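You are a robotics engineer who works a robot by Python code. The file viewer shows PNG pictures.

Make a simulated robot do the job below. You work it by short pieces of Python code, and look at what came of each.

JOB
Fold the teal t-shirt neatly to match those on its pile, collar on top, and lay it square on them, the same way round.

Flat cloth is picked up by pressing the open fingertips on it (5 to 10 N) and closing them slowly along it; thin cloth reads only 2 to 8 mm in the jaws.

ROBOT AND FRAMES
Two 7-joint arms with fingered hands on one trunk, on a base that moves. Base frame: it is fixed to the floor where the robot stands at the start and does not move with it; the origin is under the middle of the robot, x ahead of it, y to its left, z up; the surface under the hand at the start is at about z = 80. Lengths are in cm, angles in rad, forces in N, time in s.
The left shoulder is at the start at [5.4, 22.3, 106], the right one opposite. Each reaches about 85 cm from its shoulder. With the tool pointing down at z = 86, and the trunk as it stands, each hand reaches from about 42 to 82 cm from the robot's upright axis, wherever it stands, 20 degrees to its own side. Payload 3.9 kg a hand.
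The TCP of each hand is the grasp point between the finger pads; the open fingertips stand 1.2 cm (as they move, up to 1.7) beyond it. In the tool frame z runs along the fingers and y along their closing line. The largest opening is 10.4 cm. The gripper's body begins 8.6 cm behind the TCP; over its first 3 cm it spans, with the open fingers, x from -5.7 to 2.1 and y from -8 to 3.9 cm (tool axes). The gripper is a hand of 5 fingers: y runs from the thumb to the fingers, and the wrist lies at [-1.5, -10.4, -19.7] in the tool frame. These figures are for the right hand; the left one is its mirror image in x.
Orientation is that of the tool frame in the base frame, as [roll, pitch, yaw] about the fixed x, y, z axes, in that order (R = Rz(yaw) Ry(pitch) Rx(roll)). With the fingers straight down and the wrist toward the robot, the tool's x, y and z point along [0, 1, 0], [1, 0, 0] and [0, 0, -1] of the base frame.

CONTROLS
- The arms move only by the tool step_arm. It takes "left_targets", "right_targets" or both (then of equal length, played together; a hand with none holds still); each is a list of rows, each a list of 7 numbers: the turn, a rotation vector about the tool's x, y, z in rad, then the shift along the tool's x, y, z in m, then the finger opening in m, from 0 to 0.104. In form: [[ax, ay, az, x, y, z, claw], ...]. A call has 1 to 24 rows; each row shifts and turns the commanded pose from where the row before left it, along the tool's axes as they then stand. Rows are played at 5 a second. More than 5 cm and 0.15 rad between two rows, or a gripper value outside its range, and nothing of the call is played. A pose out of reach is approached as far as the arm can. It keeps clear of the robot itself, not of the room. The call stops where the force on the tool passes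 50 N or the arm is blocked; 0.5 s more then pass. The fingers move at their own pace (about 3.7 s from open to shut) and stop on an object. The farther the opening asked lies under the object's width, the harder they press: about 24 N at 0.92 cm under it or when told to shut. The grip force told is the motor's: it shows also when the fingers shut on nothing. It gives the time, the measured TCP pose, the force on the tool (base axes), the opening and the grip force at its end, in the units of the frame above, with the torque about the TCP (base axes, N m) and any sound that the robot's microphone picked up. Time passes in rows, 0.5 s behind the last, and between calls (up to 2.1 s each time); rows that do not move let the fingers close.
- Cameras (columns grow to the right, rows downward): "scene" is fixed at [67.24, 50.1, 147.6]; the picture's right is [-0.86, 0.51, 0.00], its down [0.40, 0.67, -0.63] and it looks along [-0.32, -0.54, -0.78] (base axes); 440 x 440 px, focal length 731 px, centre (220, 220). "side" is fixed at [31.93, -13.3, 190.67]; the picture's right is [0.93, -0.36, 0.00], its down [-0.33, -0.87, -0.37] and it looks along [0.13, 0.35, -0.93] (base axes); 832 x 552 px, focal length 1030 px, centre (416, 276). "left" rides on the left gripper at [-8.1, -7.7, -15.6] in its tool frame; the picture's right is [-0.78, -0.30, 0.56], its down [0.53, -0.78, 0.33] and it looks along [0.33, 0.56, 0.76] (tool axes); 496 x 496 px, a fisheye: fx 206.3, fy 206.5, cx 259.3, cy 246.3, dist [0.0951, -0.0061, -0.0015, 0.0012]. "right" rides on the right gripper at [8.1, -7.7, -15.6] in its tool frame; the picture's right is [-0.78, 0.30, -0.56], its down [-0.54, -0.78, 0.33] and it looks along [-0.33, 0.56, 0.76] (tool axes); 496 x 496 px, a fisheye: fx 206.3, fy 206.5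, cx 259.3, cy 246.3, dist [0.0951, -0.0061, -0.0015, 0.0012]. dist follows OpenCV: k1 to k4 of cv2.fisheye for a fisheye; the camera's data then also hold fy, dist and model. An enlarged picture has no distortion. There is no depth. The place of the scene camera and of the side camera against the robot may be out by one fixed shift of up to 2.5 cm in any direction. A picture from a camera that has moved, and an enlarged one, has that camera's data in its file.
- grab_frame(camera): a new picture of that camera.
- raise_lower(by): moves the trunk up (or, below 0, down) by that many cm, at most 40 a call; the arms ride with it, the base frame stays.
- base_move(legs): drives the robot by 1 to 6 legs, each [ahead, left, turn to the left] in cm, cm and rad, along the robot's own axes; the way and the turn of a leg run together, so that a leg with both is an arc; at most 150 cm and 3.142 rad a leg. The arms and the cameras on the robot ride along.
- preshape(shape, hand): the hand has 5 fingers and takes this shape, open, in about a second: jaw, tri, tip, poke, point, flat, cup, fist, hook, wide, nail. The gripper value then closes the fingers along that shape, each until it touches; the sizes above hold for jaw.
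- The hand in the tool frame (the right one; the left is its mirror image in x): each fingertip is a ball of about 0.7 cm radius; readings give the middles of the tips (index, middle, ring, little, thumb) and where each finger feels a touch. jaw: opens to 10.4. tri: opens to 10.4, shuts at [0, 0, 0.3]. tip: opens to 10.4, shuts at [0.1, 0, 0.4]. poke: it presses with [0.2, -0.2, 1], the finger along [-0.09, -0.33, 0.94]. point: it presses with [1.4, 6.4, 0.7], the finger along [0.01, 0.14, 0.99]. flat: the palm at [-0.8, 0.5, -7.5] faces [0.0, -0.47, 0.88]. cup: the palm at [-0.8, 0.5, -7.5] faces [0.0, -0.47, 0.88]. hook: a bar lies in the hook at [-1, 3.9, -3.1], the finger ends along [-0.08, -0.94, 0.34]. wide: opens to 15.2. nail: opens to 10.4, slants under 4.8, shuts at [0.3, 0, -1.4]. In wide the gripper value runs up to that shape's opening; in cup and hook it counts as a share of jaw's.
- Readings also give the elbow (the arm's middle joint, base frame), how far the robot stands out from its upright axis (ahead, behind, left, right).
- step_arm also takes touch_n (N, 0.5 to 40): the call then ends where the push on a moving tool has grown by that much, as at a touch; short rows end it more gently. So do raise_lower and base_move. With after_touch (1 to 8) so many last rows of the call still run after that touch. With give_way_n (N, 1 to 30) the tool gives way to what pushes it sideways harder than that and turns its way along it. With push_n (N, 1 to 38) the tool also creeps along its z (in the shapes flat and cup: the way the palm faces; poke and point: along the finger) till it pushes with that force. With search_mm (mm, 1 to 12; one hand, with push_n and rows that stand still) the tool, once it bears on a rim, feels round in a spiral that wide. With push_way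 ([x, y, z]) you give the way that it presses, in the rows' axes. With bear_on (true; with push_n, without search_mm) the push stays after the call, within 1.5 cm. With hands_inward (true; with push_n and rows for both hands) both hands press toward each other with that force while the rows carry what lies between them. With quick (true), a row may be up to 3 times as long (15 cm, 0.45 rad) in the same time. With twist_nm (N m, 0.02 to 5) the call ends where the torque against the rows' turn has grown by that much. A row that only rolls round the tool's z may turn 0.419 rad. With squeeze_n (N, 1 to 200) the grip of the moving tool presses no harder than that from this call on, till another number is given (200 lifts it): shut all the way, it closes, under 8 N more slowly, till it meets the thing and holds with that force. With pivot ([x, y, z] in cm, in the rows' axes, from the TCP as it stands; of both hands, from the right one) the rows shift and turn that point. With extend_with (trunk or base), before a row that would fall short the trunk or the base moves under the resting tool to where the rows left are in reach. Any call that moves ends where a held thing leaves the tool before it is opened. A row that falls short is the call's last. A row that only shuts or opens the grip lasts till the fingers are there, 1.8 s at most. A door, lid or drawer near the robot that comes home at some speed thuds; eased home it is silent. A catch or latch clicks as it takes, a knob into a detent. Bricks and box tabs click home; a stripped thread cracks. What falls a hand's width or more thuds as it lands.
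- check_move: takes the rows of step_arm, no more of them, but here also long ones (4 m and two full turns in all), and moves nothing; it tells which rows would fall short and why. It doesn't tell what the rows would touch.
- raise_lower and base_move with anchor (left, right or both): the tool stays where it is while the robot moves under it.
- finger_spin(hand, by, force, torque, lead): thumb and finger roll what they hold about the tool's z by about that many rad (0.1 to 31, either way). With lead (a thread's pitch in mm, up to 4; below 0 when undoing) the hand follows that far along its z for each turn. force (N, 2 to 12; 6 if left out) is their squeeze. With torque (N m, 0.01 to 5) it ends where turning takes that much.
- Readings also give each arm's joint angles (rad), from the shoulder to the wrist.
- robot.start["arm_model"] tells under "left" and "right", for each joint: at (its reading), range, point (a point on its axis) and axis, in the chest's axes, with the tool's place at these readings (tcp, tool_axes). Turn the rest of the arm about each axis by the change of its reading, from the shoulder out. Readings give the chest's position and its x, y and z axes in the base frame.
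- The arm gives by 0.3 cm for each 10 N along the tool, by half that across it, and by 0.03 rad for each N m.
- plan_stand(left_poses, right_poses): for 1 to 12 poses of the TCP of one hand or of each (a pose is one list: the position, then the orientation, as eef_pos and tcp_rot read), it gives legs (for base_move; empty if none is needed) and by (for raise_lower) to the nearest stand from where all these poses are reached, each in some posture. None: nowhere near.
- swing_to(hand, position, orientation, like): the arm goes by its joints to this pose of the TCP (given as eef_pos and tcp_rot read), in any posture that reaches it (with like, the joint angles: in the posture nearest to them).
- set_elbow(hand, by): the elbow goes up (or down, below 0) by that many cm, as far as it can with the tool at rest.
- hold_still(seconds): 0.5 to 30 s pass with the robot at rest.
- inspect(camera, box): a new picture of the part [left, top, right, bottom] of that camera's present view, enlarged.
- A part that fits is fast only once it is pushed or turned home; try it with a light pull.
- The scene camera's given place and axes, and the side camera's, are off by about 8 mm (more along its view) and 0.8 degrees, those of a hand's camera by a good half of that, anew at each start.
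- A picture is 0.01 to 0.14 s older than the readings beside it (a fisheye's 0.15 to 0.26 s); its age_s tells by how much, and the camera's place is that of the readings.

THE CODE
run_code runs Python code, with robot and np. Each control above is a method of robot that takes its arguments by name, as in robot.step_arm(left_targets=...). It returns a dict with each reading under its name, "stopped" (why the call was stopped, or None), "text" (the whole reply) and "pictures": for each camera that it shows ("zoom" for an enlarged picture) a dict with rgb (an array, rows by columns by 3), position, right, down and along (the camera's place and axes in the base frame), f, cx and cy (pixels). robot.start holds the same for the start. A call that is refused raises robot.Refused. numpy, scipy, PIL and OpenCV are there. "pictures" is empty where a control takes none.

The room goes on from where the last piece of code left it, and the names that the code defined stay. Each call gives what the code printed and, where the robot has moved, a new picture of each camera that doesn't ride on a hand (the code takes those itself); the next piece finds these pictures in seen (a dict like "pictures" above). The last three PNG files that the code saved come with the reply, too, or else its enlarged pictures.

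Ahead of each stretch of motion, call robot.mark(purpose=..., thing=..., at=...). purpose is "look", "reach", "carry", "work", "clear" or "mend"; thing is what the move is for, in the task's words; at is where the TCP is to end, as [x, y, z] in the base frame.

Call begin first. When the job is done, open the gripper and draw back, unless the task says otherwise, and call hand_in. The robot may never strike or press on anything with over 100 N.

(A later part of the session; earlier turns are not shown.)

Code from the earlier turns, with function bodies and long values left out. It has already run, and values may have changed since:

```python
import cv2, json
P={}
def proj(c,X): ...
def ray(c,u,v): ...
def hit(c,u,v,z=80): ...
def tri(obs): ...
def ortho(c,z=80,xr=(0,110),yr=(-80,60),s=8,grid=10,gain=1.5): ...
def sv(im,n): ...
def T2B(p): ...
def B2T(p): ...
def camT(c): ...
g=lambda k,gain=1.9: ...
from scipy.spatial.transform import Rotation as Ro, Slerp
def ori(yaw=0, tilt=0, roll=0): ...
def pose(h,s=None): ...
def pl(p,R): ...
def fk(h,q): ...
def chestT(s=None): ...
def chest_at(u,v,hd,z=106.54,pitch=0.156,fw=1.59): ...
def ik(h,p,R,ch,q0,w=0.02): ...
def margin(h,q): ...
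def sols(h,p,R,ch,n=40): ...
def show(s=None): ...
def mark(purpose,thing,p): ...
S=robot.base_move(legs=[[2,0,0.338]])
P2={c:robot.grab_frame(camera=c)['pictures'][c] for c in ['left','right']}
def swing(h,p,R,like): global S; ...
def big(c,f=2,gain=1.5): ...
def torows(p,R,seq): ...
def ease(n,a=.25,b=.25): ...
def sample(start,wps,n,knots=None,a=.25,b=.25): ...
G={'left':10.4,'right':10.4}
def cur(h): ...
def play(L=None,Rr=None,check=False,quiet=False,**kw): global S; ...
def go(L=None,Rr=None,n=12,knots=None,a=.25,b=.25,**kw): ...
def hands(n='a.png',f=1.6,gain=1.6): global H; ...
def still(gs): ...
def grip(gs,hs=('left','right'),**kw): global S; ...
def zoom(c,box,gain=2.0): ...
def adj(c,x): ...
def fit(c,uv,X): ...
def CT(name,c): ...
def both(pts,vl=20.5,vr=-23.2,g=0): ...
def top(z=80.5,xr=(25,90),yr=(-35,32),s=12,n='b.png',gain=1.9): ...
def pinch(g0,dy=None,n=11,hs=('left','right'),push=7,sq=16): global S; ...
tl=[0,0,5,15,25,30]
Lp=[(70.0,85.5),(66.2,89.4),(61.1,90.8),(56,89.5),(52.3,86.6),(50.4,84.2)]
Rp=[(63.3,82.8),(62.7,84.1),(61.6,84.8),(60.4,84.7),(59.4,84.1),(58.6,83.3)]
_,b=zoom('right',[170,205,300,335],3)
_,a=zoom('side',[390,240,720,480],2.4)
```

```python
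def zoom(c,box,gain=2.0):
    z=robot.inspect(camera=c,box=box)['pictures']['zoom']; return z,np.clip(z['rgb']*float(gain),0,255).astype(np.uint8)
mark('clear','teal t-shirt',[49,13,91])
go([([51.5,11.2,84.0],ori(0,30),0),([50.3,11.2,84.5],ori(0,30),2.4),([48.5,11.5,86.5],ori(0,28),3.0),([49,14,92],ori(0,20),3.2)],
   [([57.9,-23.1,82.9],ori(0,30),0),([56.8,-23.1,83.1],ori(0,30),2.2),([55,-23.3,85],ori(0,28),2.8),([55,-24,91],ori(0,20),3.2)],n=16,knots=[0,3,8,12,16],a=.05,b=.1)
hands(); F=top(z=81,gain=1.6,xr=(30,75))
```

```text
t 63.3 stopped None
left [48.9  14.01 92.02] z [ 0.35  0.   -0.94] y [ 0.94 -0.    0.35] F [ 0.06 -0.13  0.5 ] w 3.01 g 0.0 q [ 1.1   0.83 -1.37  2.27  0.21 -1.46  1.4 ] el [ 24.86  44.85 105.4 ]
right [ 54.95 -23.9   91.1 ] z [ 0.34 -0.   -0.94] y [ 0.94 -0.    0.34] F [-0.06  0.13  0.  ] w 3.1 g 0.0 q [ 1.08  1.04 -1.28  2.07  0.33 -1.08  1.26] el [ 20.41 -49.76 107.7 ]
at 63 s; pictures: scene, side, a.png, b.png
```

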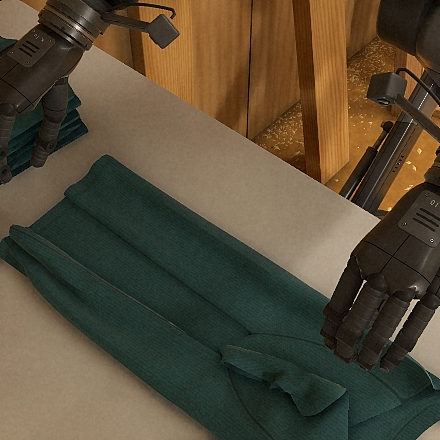

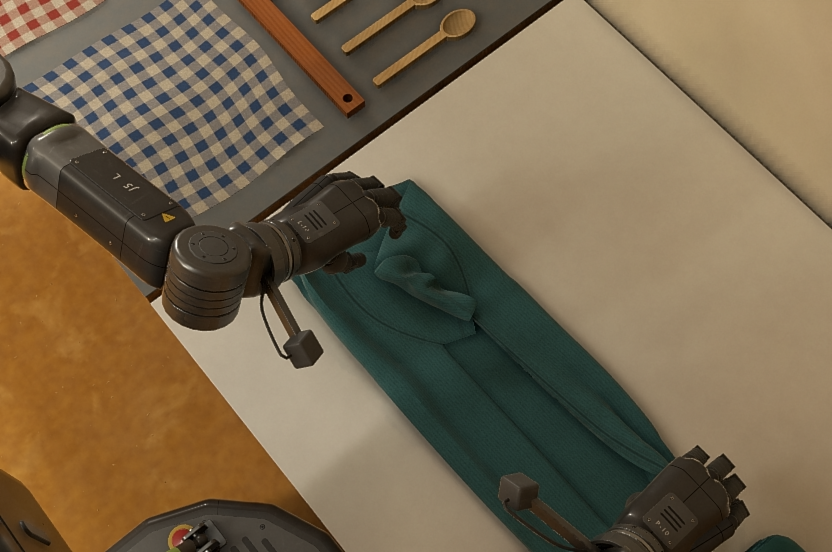

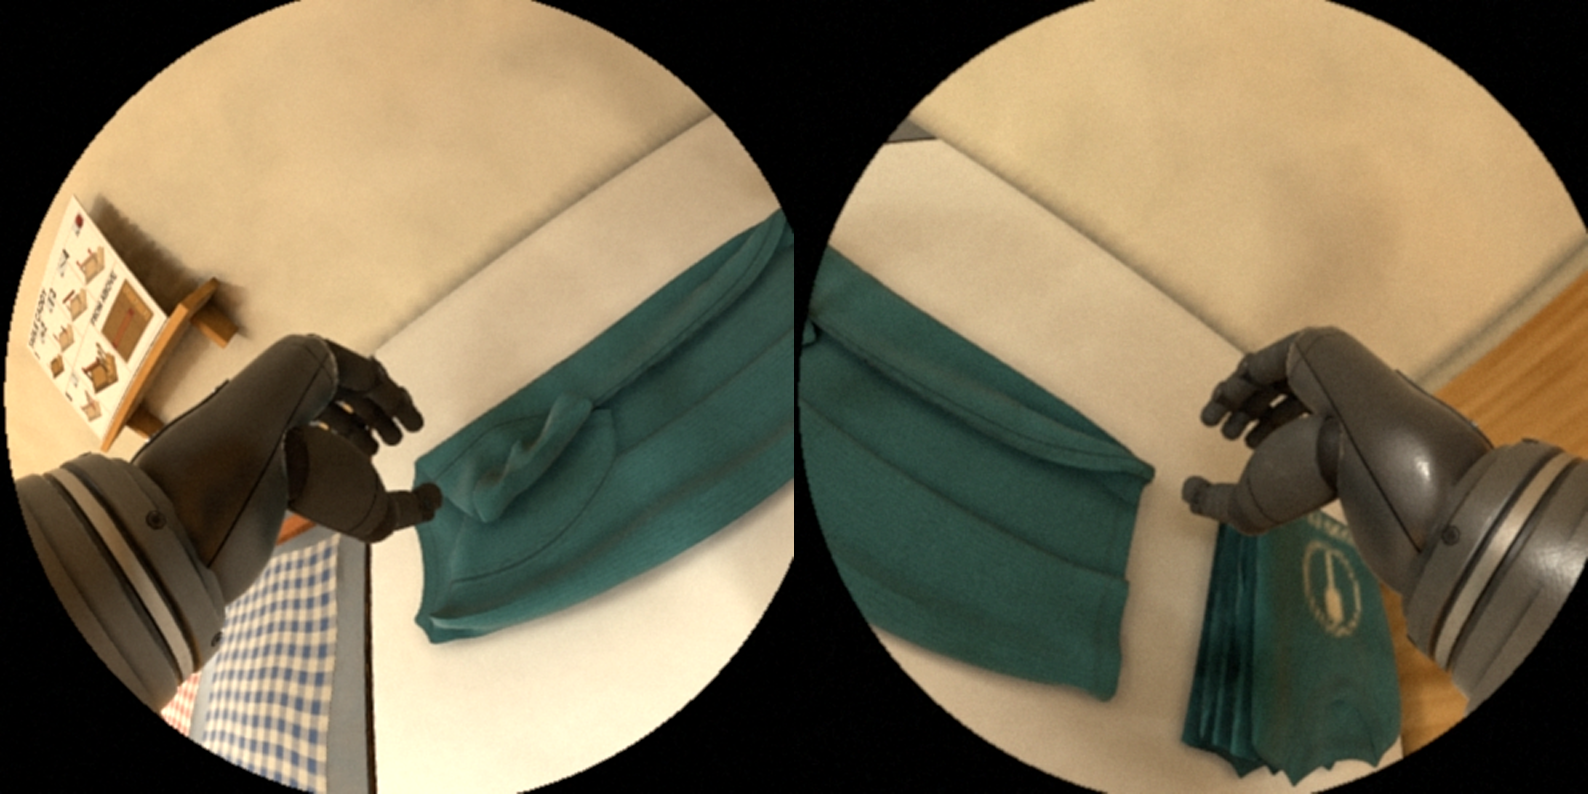

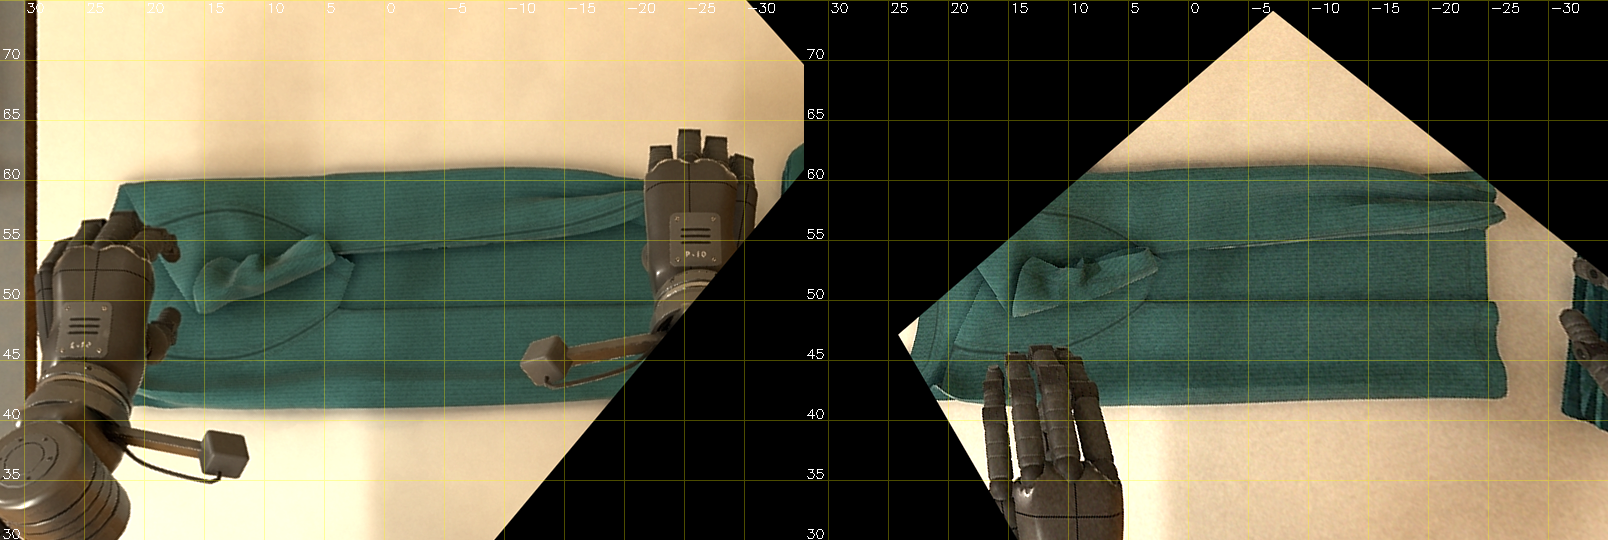

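```python
za,a=zoom('scene',[0,200,110,310],2.8); zb,b=zoom('scene',[205,290,365,440],2.8)
sv(cv2.resize(np.hstack([a,b]),None,fx=1.7,fy=1.7,interpolation=cv2.INTER_CUBIC),'a.png')
zc,a=zoom('left',[270,230,400,360],2.6); zd,b=zoom('right',[130,230,250,350],2.6)
sv(cv2.resize(np.hstack([a,b]),None,fx=1.5,fy=1.5,interpolation=cv2.INTER_CUBIC),'b.png')
ze,a=zoom('side',[350,225,510,335],2.4); sv(a,'c.png')
```

```text
at 63 s; pictures: a.png, b.png, c.png
```

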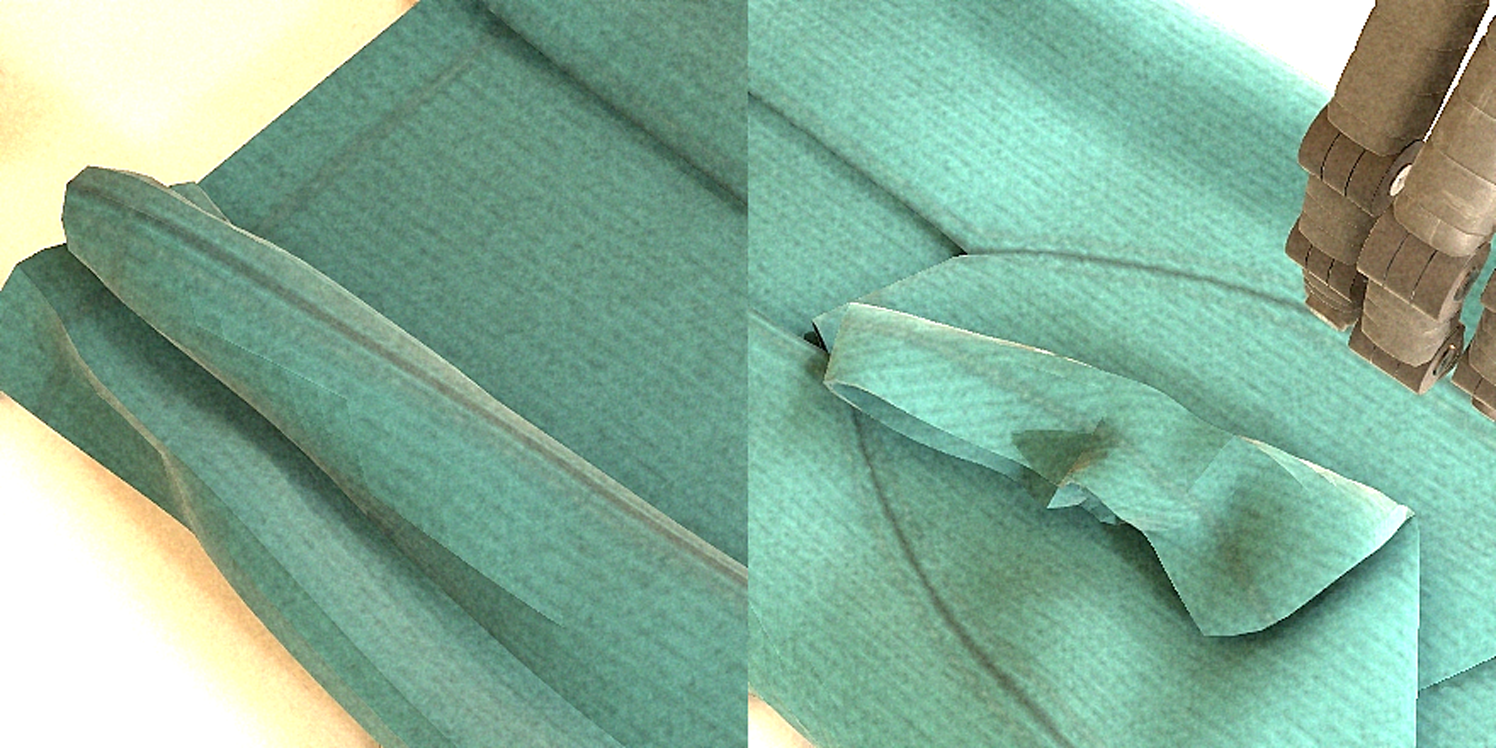

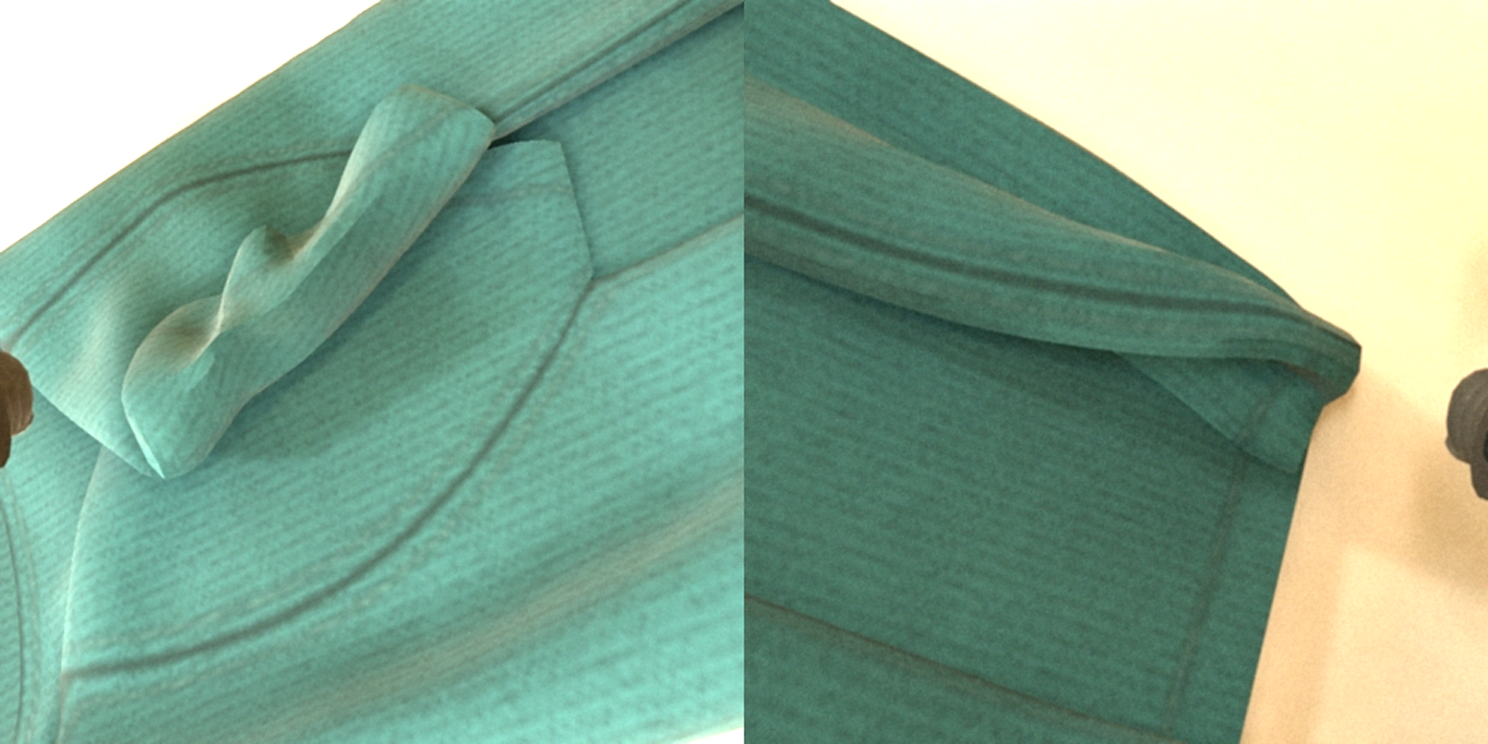

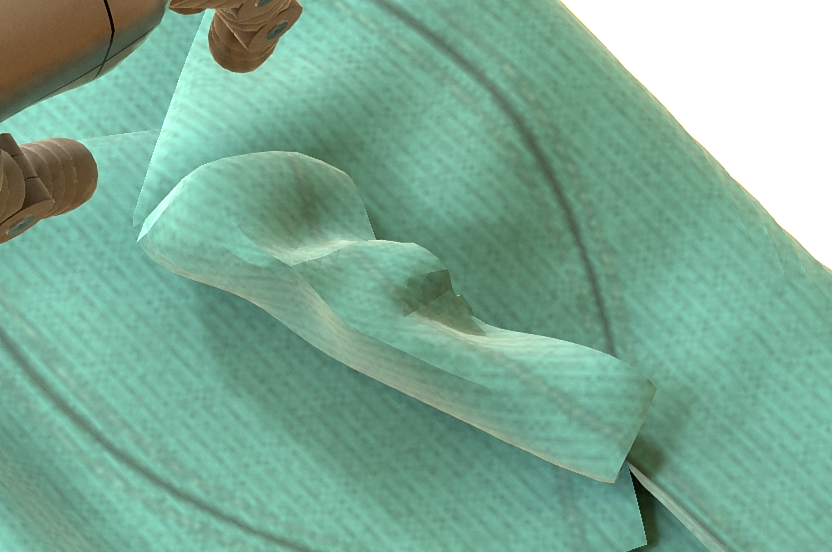

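```python
A=CT('scene',za);B=CT('scene',zb);C=camT(zc);D=camT(zd);E=CT('side',ze)
b_=lambda x,y:(B,x/1.7-440,y/1.7); a_=lambda x,y:(A,x/1.7,y/1.7); c_=lambda x,y:(C,x/1.5,y/1.5); d_=lambda x,y:(D,x/1.5-496,y/1.5)
print('cuff low corner tip',tri([b_(826,383),(E,655,385),c_(412,85)]))
print('cuff low bend',tri([b_(850,303),(E,613,483),c_(494,122)]))
print('cuff top bend',tri([b_(1412,512),(E,138,240),c_(160,477)]))
print('cuff top tip',tri([b_(1215,633),(E,345,175)]))
print('first armpit',tri([b_(965,255),c_(593,280)]))
print('hem seam end',tri([a_(72,185),d_(1358,380)]))
print('hem inner pleat',tri([a_(195,183),d_(1298,472)]))
print('first flap hem corner',hit(A,*a_(470,0)[1:],81))
```

```text
cuff low corner tip (array([55.15,  4.48, 83.14]), [0.3, 0.14, 0.18])
cuff low bend (array([53.14,  3.47, 82.63]), [0.32, 0.19, 0.17])
cuff top bend (array([48.88, 15.08, 81.83]), [0.25, 0.09, 0.24])
cuff top tip (array([53.56, 13.35, 81.31]), [0.1, 0.1])
first armpit (array([49.67,  3.75, 80.31]), [0.23, 0.23])
hem seam end (array([ 57.95, -24.71,  82.9 ]), [0.01, 0.01])
hem inner pleat (array([ 56.01, -24.47,  81.33]), [0.04, 0.04])
first flap hem corner [ 50.09 -24.2   81.  ]
at 63 s; pictures: none, as the robot has not moved
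```

```python
def tipw(h,p,R,g):
    off=np.array([0.9 if h=='left' else -0.9, g/2+0.72,0.4])
    return (np.array(p,float)+[0,0,0.7]-R@off,R,g)   # p: underside of the middle finger's tip
RL=ori(18,-20); RR_=ori(0,-20)
mark('work','teal t-shirt (smooth the cuff and hem corner)',tipw('left',[45,7,84],RL,6)[0])
L=[tipw('left',[57.6,12.5,86.5],ori(14,-10),6),tipw('left',[57.3,11.3,81.9],RL,6)]
Rr=[tipw('right',[61.6,-22.5,86.5],ori(0,-10),6),tipw('right',[61.3,-22.3,82.1],RR_,6)]
go(L,Rr,n=12,knots=[0,7,12])
L=[tipw('left',[55,10.5,81.55],RL,6),tipw('left',[47.5,7.8,81.55],RL,6),tipw('left',[45,7,82.4],RL,6),tipw('left',[44,7,86],RL,6)]
Rr=[tipw('right',[59.5,-22.3,81.7],RR_,6),tipw('right',[54.8,-22.3,81.2],RR_,6),tipw('right',[53,-22.3,81.6],RR_,6),tipw('right',[52,-22.3,86],RR_,6)]
go(L,Rr,n=18,knots=[0,2.5,10.5,13.3,16.5],a=.1,b=.15)
hands(); F=top(z=81,gain=1.6,xr=(30,75))
```

```text
t 66.1 stopped None
left [54.41  9.39 84.26] z [-0.33 -0.11 -0.94] y [ 0.89  0.29 -0.35] F [ 0.69 -0.45 -0.9 ] w 5.85 g 0.1 q [ 1.19  0.42 -1.24  1.47  0.89 -1.58  1.26] el [ 32.21  33.65 104.5 ]
right [ 58.05 -21.51  84.39] z [-0.34 -0.   -0.94] y [ 0.94 -0.   -0.34] F [-0.19 -0.25  0.2 ] w 5.87 g 0.0 q [ 1.27  0.65 -1.32  1.37  1.1  -1.32  0.72] el [ 30.18 -40.75 107.8 ]
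t 70.1 stopped None
left [41.03  5.08 88.24] z [-0.32 -0.11 -0.94] y [ 0.9   0.29 -0.34] F [ 0.69 -0.13 -1.  ] w 5.85 g 0.0 q [ 1.22  0.46 -1.34  2.    0.96 -1.8   1.71] el [ 32.07  35.07 105.5 ]
right [ 48.61 -21.39  88.38] z [-0.34 -0.   -0.94] y [ 0.94  0.   -0.34] F [0.13 0.06 0.1 ] w 5.9 g 0.0 q [ 1.27  0.86 -1.31  1.84  1.11 -1.45  0.95] el [ 26.02 -46.08 109.4 ]
at 70 s; pictures: scene, side, a.png, b.png
```

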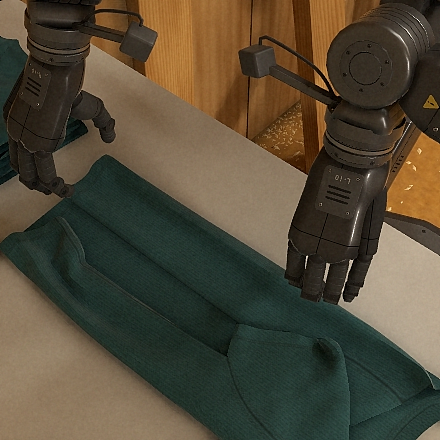

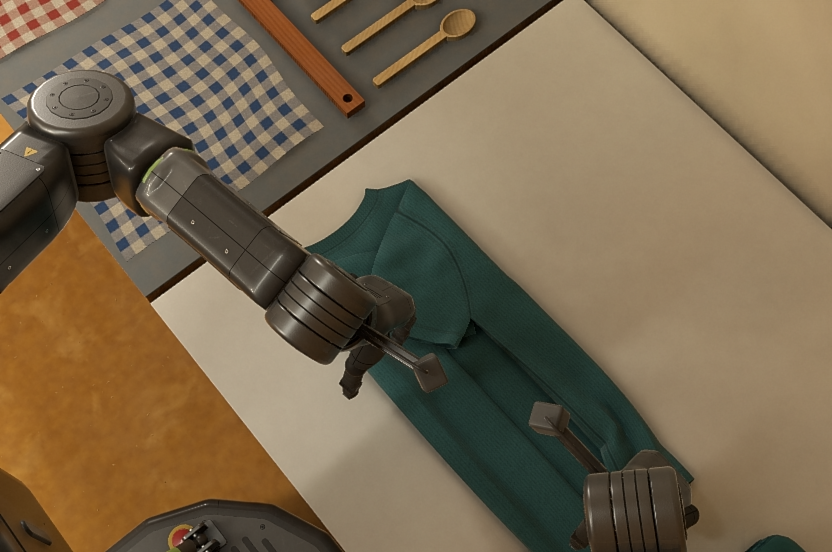

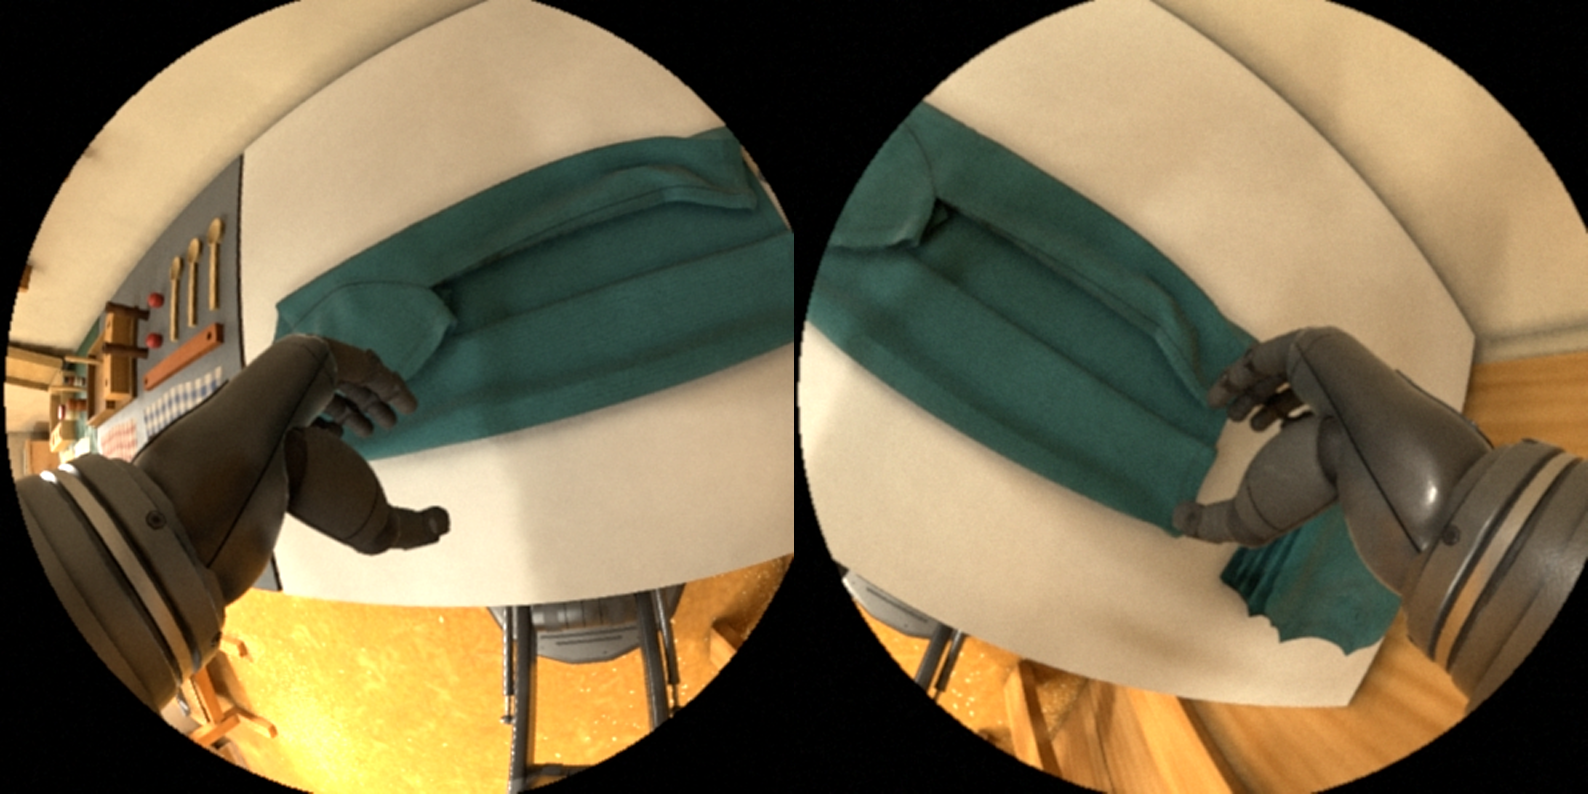

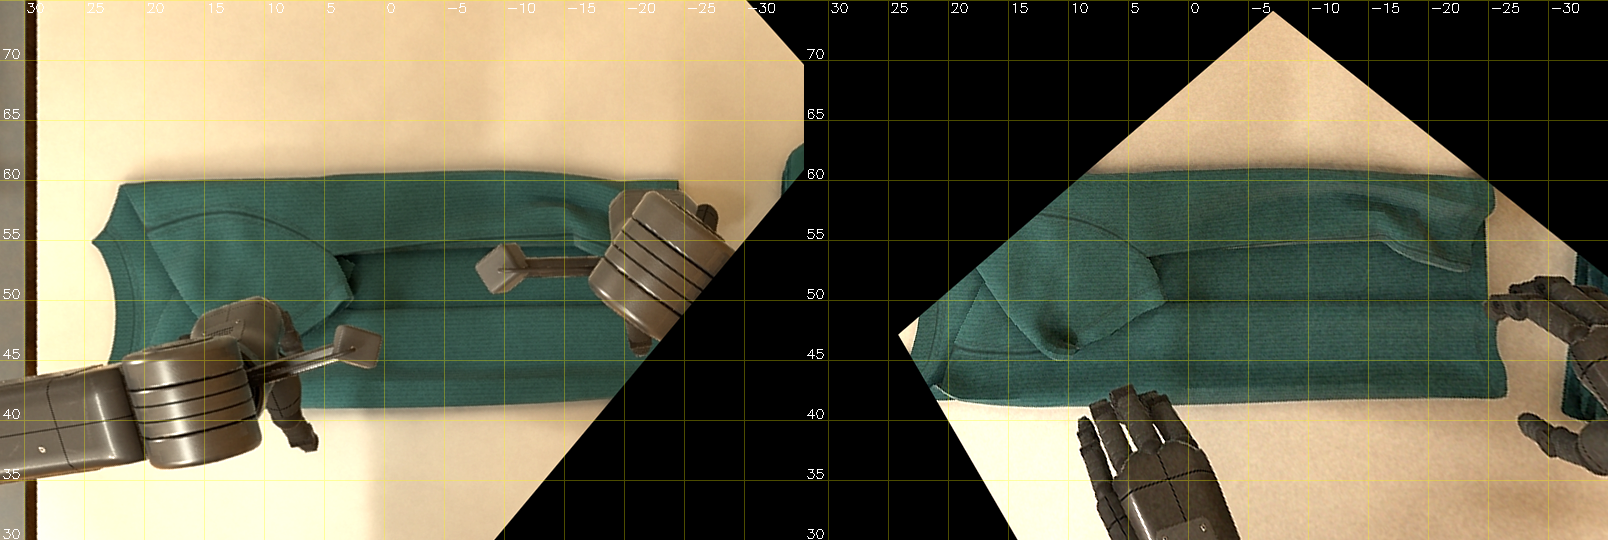

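```python
def Rx(d): return Ro.from_euler('x',d,degrees=True).as_matrix()
def Ry(d): return Ro.from_euler('y',d,degrees=True).as_matrix()
def Rz(d): return Ro.from_euler('z',d,degrees=True).as_matrix()
def spheres(h,p,R):
    m=np.array([1,1,1.]) if h=='right' else np.array([-1,1,1.])
    l=[([8.6,-8.5,-16.7],2.6),([5.5,-8.7,-17.5],1.3),([3,-9,-18],1.3),([-1.5,-10.4,-19.7],4.8),([-1.5,-6.5,-15.7],4.2),([-1.7,-3,-12],4.1),([-1.7,0.3,-9.3],3.9),([-1.7,2,-5],3.5),([-1.5,1.5,-1.5],3.0),([0,-4,-6.5],2.2),([0,-2.5,-2.5],1.4)]
    return np.array([np.array(p)+R@(np.array(a)*m) for a,r in l]),np.array([r for a,r in l])
def gap(l,r):
    a,ra=spheres('left',l[0],l[1]); b,rb=spheres('right',r[0],r[1])
    d=np.linalg.norm(a[:,None]-b[None],axis=-1)-ra[:,None]-rb[None]
    return round(float(d.min()),1),tuple(int(i) for i in np.unravel_index(d.argmin(),d.shape))
def chest_base(u,v,hd,low=False):
    return chest_at(u,v,hd,106.54,0.156,1.59) if low else chest_at(u,v,hd,116.8,0.045,-1.5)
def test(L,Rr,ch,q0=None,verbose=True):
    out=[];qs={}
    for h,W in [('left',L),('right',Rr)]:
        q=np.array(S[h+'_joint angles']) if q0 is None else q0[h]
        for w in W:
            q,e,pts=ik(h,w[0],w[1],ch,q,w=0.05); out.append((e,margin(h,q)))
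            if verbose: print(h,np.array(w[0]),'err %.1f m %.2f'%(e,margin(h,q)),q,'el',pts[3])
        qs[h]=q
    return max(o[0] for o in out),min(o[1] for o in out),qs
arc=[(-21.7,88,0),(-21.7,81.3,0),(-14,91,-5),(-1,97.5,-15),(11,93,-25),(17.8,84.5,-30),(24,84,10)]
for yl,yr_ in [(-90,90),(-75,90),(-80,80),(-70,70)]:
    L=[([44,v,z],Rx(t)@ori(yl)) for v,z,t in arc]; Rr=[([57.3,v,z],Rx(t)@ori(yr_)) for v,z,t in arc]
    print(yl,yr_,gap(L[1],Rr[1]))
    for b in [(1.8,-.7,0),(8,-.7,0),(8,3,0),(8,0,10),(8,6,8)]:
        print('  ',b,np.array(test(L,Rr,chest_base(*b),verbose=False)[:2]),np.array(test(L,Rr,chest_base(*b,True),verbose=False)[:2]))
L=[([44,v,z],Rx(t)@ori(-85)) for v,z,t in arc]; Rr=[([57.3,v,z],Rx(t)@ori(85)) for v,z,t in arc]
test(L,Rr,chest_base(8,3,0))
```

```text
-90 90 (4.9, (6, 0))
   (1.8, -0.7, 0) [5.16 0.03] [3.44 0.03]
   (8, -0.7, 0) [2.58 0.03] [1.16 0.03]
   (8, 3, 0) [0.61 0.03] [0.   0.09]
   (8, 0, 10) [0.   0.15] [0.  0.1]
   (8, 6, 8) [0.74 0.03] [0.29 0.03]
-75 90 (5.3, (6, 0))
   (1.8, -0.7, 0) [5.16 0.03] [3.44 0.03]
   (8, -0.7, 0) [2.58 0.03] [1.16 0.03]
   (8, 3, 0) [0.61 0.03] [0.   0.09]
   (8, 0, 10) [0.   0.16] [0.   0.13]
   (8, 6, 8) [0.17 0.03] [0.11 0.03]
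-80 80 (3.7, (6, 0))
   (1.8, -0.7, 0) [4.32 0.03] [2.66 0.03]
   (8, -0.7, 0) [1.87 0.03] [0.54 0.03]
   (8, 3, 0) [0.   0.04] [0.   0.13]
   (8, 0, 10) [0.   0.18] [0.   0.13]
   (8, 6, 8) [0.29 0.03] [0.09 0.03]
-70 70 (2.6, (6, 0))
   (1.8, -0.7, 0) [3.67 0.03] [2.09 0.03]
   (8, -0.7, 0) [1.37 0.03] [0.15 0.03]
   (8, 3, 0) [0.   0.09] [0.   0.15]
   (8, 0, 10) [0.   0.18] [0.   0.13]
   (8, 6, 8) [0.12 0.03] [0.2  0.03]
left [ 44.  -21.7  88. ] err 0.0 m 0.26 [ 1.22 -0.14 -1.41  1.41  1.14 -1.06  0.  ] el [ 40.18  18.65 104.5 ]
left [ 44.  -21.7  81.3] err 0.0 m 0.26 [ 1.11 -0.14 -1.48  1.32  1.09 -0.95 -0.06] el [ 38.67  18.56 101.38]
left [ 44 -14  91] err 0.0 m 0.54 [ 1.21  0.14 -1.34  1.72  1.18 -1.05  0.02] el [ 40.6   27.73 104.1 ]
left [44.  -1.  97.5] err 0.0 m 0.46 [ 1.14  0.59 -1.12  2.06  1.45 -1.   -0.16] el [ 35.97  41.88 104.71]
left [44 11 93] err 0.0 m 0.45 [ 0.76  0.96 -0.87  2.06  1.87 -0.88 -0.79] el [ 24.44  51.18 102.47]
left [44.  17.8 84.5] err 0.0 m 0.68 [ 0.43  1.01 -0.71  1.84  2.14 -0.94 -1.33] el [ 18.78  52.23 100.15]
left [44 24 84] err 0.0 m 0.48 [ 0.71  1.01 -0.85  2.04  1.42 -1.29 -0.68] el [ 23.01  52.11 102.87]
right [ 57.3 -21.7  88. ] err 0.0 m 0.64 [ 1.01  0.86 -0.91  1.44  1.73 -1.37 -1.07] el [ 29.77 -43.17 104.79]
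right [ 57.3 -21.7  81.3] err 0.0 m 0.73 [ 0.92  0.82 -0.93  1.36  1.7  -1.28 -1.18] el [ 29.29 -42.19 102.35]
right [ 57.3 -14.   91. ] err 0.0 m 0.61 [ 1.12  0.72 -0.98  1.55  1.59 -1.4  -0.8 ] el [ 33.59 -39.83 105.44]
right [57.3 -1.  97.5] err 0.0 m 0.45 [ 1.37  0.36 -1.11  1.47  1.44 -1.55 -0.46] el [ 40.95 -29.36 109.81]
right [57.3 11.  93. ] err 0.0 m 0.35 [ 1.41 -0.05 -1.28  1.1   1.3  -1.54 -0.4 ] el [ 42.5  -15.92 110.71]
right [57.3 17.8 84.5] err 0.2 m 0.03 [ 1.41 -0.37 -1.57  0.61  1.42 -1.32 -0.51] el [ 39.59  -5.69 110.59]
right [57.3 24.  84. ] err 0.0 m 0.30 [ 1.17 -0.1  -1.3   0.94  1.52 -0.86 -0.68] el [ 39.89 -14.14 103.23]
at 70 s; pictures: none, as the robot has not moved
```

```python
sc=CT('scene',P['scene']); r0=camT(P['right']); r1=camT(H['right'])
def plane(c,a,b):
    n=np.cross(ray(c,*a),ray(c,*b)); n/=np.linalg.norm(n); return n,n@c['position']
def line3(p1,p2,zs=(0,40,80,110)):
    for z in zs:
        A=np.array([p1[0][:2],p2[0][:2]]); b=np.array([p1[1]-p1[0][2]*z,p2[1]-p2[0][2]*z]); print('   z',z,np.linalg.solve(A,b))
print('foot2',tri([(sc,322,183),(r0,187,478)]))
_,a=zoom('right',[100,380,330,496],1.6); sv(a,'a.png')
sv(big(P2['right'],2,1.5),'b.png')
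# carry to the pile
for yl,yr_ in [(45,95),(55,95),(40,85)]:
    Lg=[([44,1,z],Rx(t)@ori(yl)) for z,t in [(86,0),(81.5,0),(82,25),(110,10)]]; Rg=[([57.5,1,z],Rx(t)@ori(yr_)) for z,t in [(86,0),(81.5,0),(82,25),(110,10)]]
    print(yl,yr_,gap(Lg[1],Rg[1]))
    e,m,qs=test(Lg,Rg,chest_base(8,0,10),verbose=(yl==45)); print('grasp',e,m)
    pp=[(40,112,15),(50,100,-10),(60,88,-30),(66,90,-30)]
    Lp=[([u,-36.8,z],Ry(-t)@ori(yl-90)) for u,z,t in pp]; Rp=[([u,-50.3,z],Ry(-t)@ori(yr_-90)) for u,z,t in pp]
    for b in [(8,-10,-25),(8,-15,-20),(8,-20,-15),(8,-20,-25),(8,-25,-15),(10,-25,-20)]:
        print('  ',b,np.array(test(Lp,Rp,chest_base(*b),qs,verbose=False)[:2]),np.array(test(Lp,Rp,chest_base(*b,True),qs,verbose=False)[:2]))
    if yl==45: test(Lp,Rp,chest_base(8,-20,-20,True),qs)
```

```text
foot2 (array([-64.  , -49.47, -27.58]), [5.31, 5.31])
45 95 (1.1, (0, 0))
left [44  1 86] err 0.0 m 0.03 [ 1.41 -0.04 -1.75  1.83  0.93 -1.98  2.46] el [ 38.49  24.58 109.63]
left [44.   1.  81.5] err 0.0 m 0.10 [ 1.34 -0.05 -1.84  1.77  0.86 -1.9   2.47] el [ 37.94  24.24 107.41]
left [44  1 82] err 0.7 m 0.03 [ 1.51 -0.37 -2.11  1.49  1.16 -1.98  2.42] el [ 38.03  14.11 112.4 ]
left [ 44   1 110] err 0.0 m 0.03 [ 2.18 -0.12 -1.65  1.73  1.65 -1.98  2.29] el [ 34.42  21.1  133.96]
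right [57.5  1.  86. ] err 0.0 m 0.82 [ 1.09  0.57 -1.11  1.52  1.54 -1.19 -0.73] el [ 41.75 -33.4  103.02]
right [57.5  1.  81.5] err 0.0 m 0.88 [ 1.02  0.56 -1.13  1.45  1.51 -1.12 -0.8 ] el [ 40.97 -32.94 101.21]
right [57.5  1.  82. ] err 0.0 m 1.00 [ 0.75  0.6  -0.84  1.41  1.85 -1.01 -1.25] el [ 36.09 -35.38  96.29]
right [ 57.5   1.  110. ] err 0.0 m 0.58 [ 1.4   0.59 -0.88  1.55  1.8  -1.43 -0.55] el [ 44.56 -33.46 111.96]
grasp 0.6836473744290033 0.030000000000000027
   (8, -10, -25) [4.43 0.09] [2.51 0.09]
   (8, -15, -20) [2.2  0.09] [0.29 0.09]
   (8, -20, -15) [0.22 0.08] [0.   0.23]
   (8, -20, -25) [2.83 0.09] [0.98 0.09]
   (8, -25, -15) [0.04 0.03] [0.   0.18]
   (10, -25, -20) [0.02 0.03] [0.   0.19]
left [ 40.  -36.8 112. ] err 0.0 m 0.31 [ 2.36  0.24 -1.27  2.02  1.47 -1.69  1.32] el [ 46.87  -4.35 125.56]
left [ 50.  -36.8 100. ] err 0.0 m 0.58 [ 1.96  0.45 -1.37  1.87  1.47 -1.42  1.06] el [ 52.66   0.58 113.36]
left [ 60.  -36.8  88. ] err 0.0 m 0.70 [ 1.64  0.43 -1.37  1.36  1.63 -1.31  0.59] el [ 53.46  -0.42 103.95]
left [ 66.  -36.8  90. ] err 0.0 m 0.63 [ 1.69  0.33 -1.34  1.03  1.68 -1.38  0.36] el [ 53.41  -3.73 105.35]
right [ 40.  -50.3 112. ] err 0.0 m 0.28 [ 1.77  0.92 -0.65  2.23  1.47 -1.73  0.79] el [ 16.38 -73.82 108.42]
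right [ 50.  -50.3 100. ] err 0.0 m 0.25 [ 1.65  0.66 -0.96  1.82  1.35 -1.75  0.62] el [ 24.33 -69.8  104.89]
right [ 60.  -50.3  88. ] err 0.0 m 0.30 [ 1.6   0.29 -1.15  1.05  1.27 -1.71  0.28] el [ 32.76 -60.9  102.74]
right [ 66.  -50.3  90. ] err 0.0 m 0.35 [ 1.75 -0.02 -1.17  0.39  1.25 -1.62 -0.03] el [ 37.01 -51.81 107.64]
55 95 (-0.8, (0, 0))
grasp 1.7223718404310735 0.030000000000000027
   (8, -10, -25) [4.43 0.09] [2.51 0.09]
   (8, -15, -20) [2.2  0.09] [0.29 0.09]
   (8, -20, -15) [0.22 0.08] [0.   0.23]
   (8, -20, -25) [2.83 0.09] [0.98 0.09]
   (8, -25, -15) [0.04 0.03] [0.   0.18]
   (10, -25, -20) [0.02 0.03] [0.   0.19]
40 85 (1.6, (0, 0))
grasp 0.10720762773109377 0.030000000000000027
   (8, -10, -25) [3.92 0.09] [2.02 0.09]
   (8, -15, -20) [1.77 0.09] [0.   0.24]
   (8, -20, -15) [0.   0.05] [0.   0.18]
   (8, -20, -25) [2.49 0.09] [0.67 0.09]
   (8, -25, -15) [0.44 0.03] [0.   0.11]
   (10, -25, -20) [0.44 0.03] [0.   0.15]
at 70 s; pictures: a.png, b.png
```

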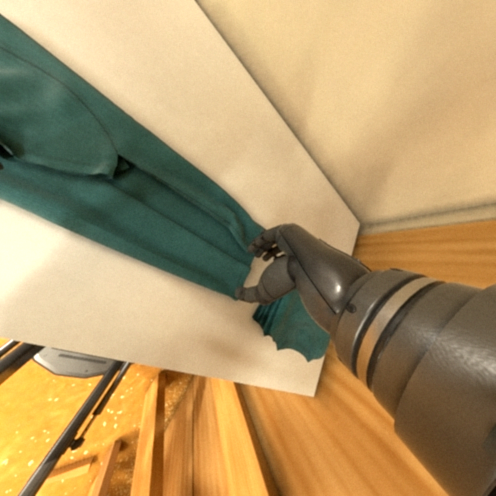

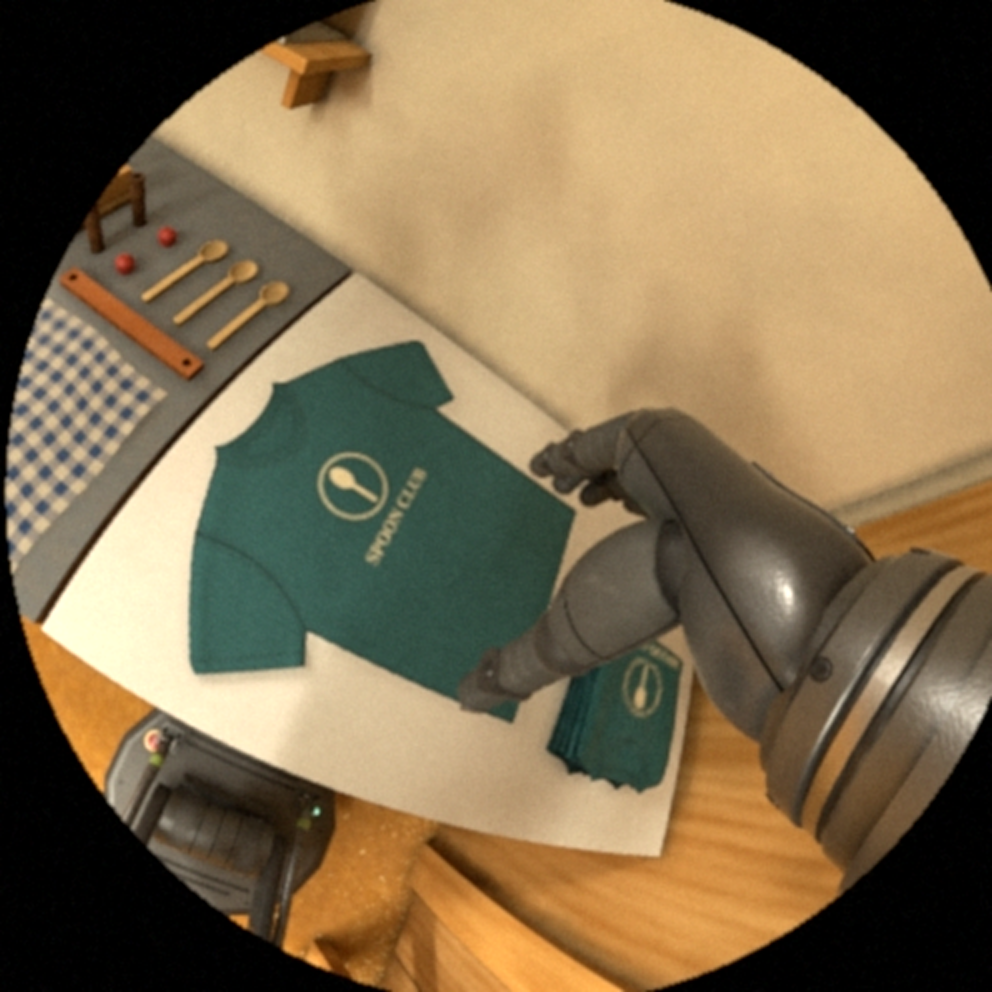

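```python
mark('reach','teal t-shirt (hem corners)',[44,-21.7,82])
S=robot.base_move(legs=[[6.2,0.2,0.17]]); show(); print(B2T(list(S['robot x, y, heading'][:2])+[0]),np.degrees(S['robot x, y, heading'][2])-19,S['stands out'])
YL,YR=-84,84
L=sample(cur('left'),[([45,-2,91],ori(-28,-8),5),([44,-21,88.5],ori(YL),4)],20,knots=[0,9,20])
Rr=sample(cur('right'),[([58,-19,90.5],ori(48,-8),5),([57.4,-21.5,88.5],ori(YR),4)],20,knots=[0,9,20])
print([gap(l,r)[0] for l,r in zip(L,Rr)])
print(max(np.linalg.norm(r[:3]) for r in torows(*pose('left'),L)))
play(L,Rr,check=True)
```

```text
t 71.8 stopped None
left [45.73 12.18 88.27] z [-0.3  -0.16 -0.94] y [ 0.84  0.43 -0.34] F [ 0.69 -0.45 -0.4 ] w 5.85 g 0.1 q [ 1.22  0.46 -1.34  2.    0.96 -1.8   1.71] el [ 31.96  40.29 105.5 ]
right [ 57.6  -12.67  88.41] z [-0.34 -0.06 -0.94] y [ 0.93  0.16 -0.34] F [ 0.09 -0.35  0.1 ] w 5.9 g 0.1 q [ 1.27  0.86 -1.31  1.83  1.11 -1.45  0.95] el [ 39.48 -40.77 109.4 ]
[8.12 0.17 0.  ] 9.762481315567324 [54.0, 38.0, 42.0, 53.0]
[5.0, 5.1, 5.4, 5.8, 6.6, 7.5, 8.6, 9.7, 10.8, 11.3, 10.6, 9.7, 8.5, 7.5, 6.7, 6.3, 5.7, 5.1, 4.7, 4.6]
0.13910976487761698
every row is in reach
left fingertips at the last pose, as now bent (base frame): [[49.5, -9.1, 88.1], [51.0, -8.4, 88.1], [52.6, -7.8, 88.5], [54.1, -7.3, 89.7], [46.9, -2.0, 88.2]]
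right fingertips at the last pose, as now bent (base frame): [[59.9, 1.9, 88.1], [61.6, 2.3, 88.1], [63.1, 2.6, 88.4], [64.6, 3.2, 89.7], [62.2, -5.3, 88.2]]
at 72 s; pictures: scene, side
```

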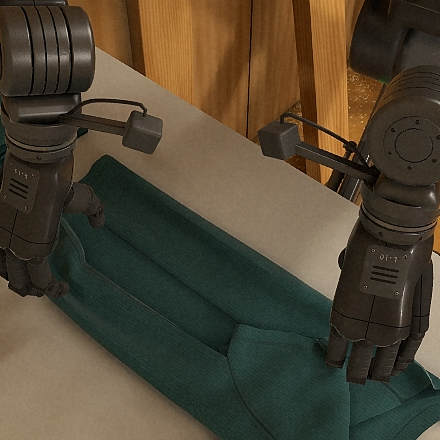

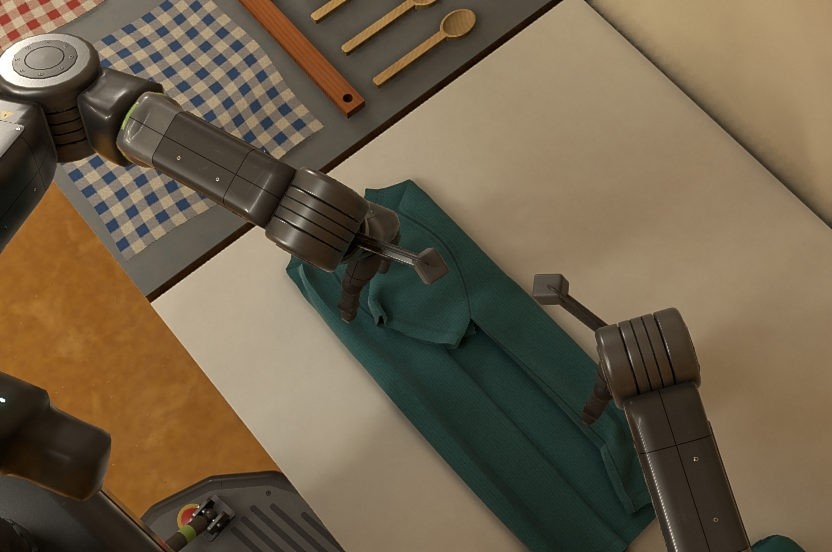

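```python
play(L,Rr)
hands()
sv(np.hstack([ortho(camT(H['left']),z=80.8,xr=(36,66),yr=(-32,-8),s=24,grid=5,gain=2),ortho(camT(H['right']),z=80.8,xr=(36,66),yr=(-32,-8),s=24,grid=5,gain=2)]),'b.png')
```

```text
t 76.3 stopped None
left [ 44.09 -20.96  88.46] z [-0. -0. -1.] y [ 0.1  -0.99  0.  ] F [0.44 0.06 0.1 ] w 4.07 g 0.0 q [ 1.3  -0.21 -1.51  1.4   1.29 -0.99 -0.07] el [ 37.76  19.36 107.  ]
right [ 57.39 -21.49  88.44] z [-0. -0. -1.] y [ 0.1   0.99 -0.  ] F [-0.16  0.16  0.1 ] w 4.07 g 0.1 q [ 1.1   1.16 -1.15  1.66  1.89 -1.12 -0.97] el [ 32.07 -47.85 110.1 ]
at 76 s; pictures: scene, side, a.png, b.png
```

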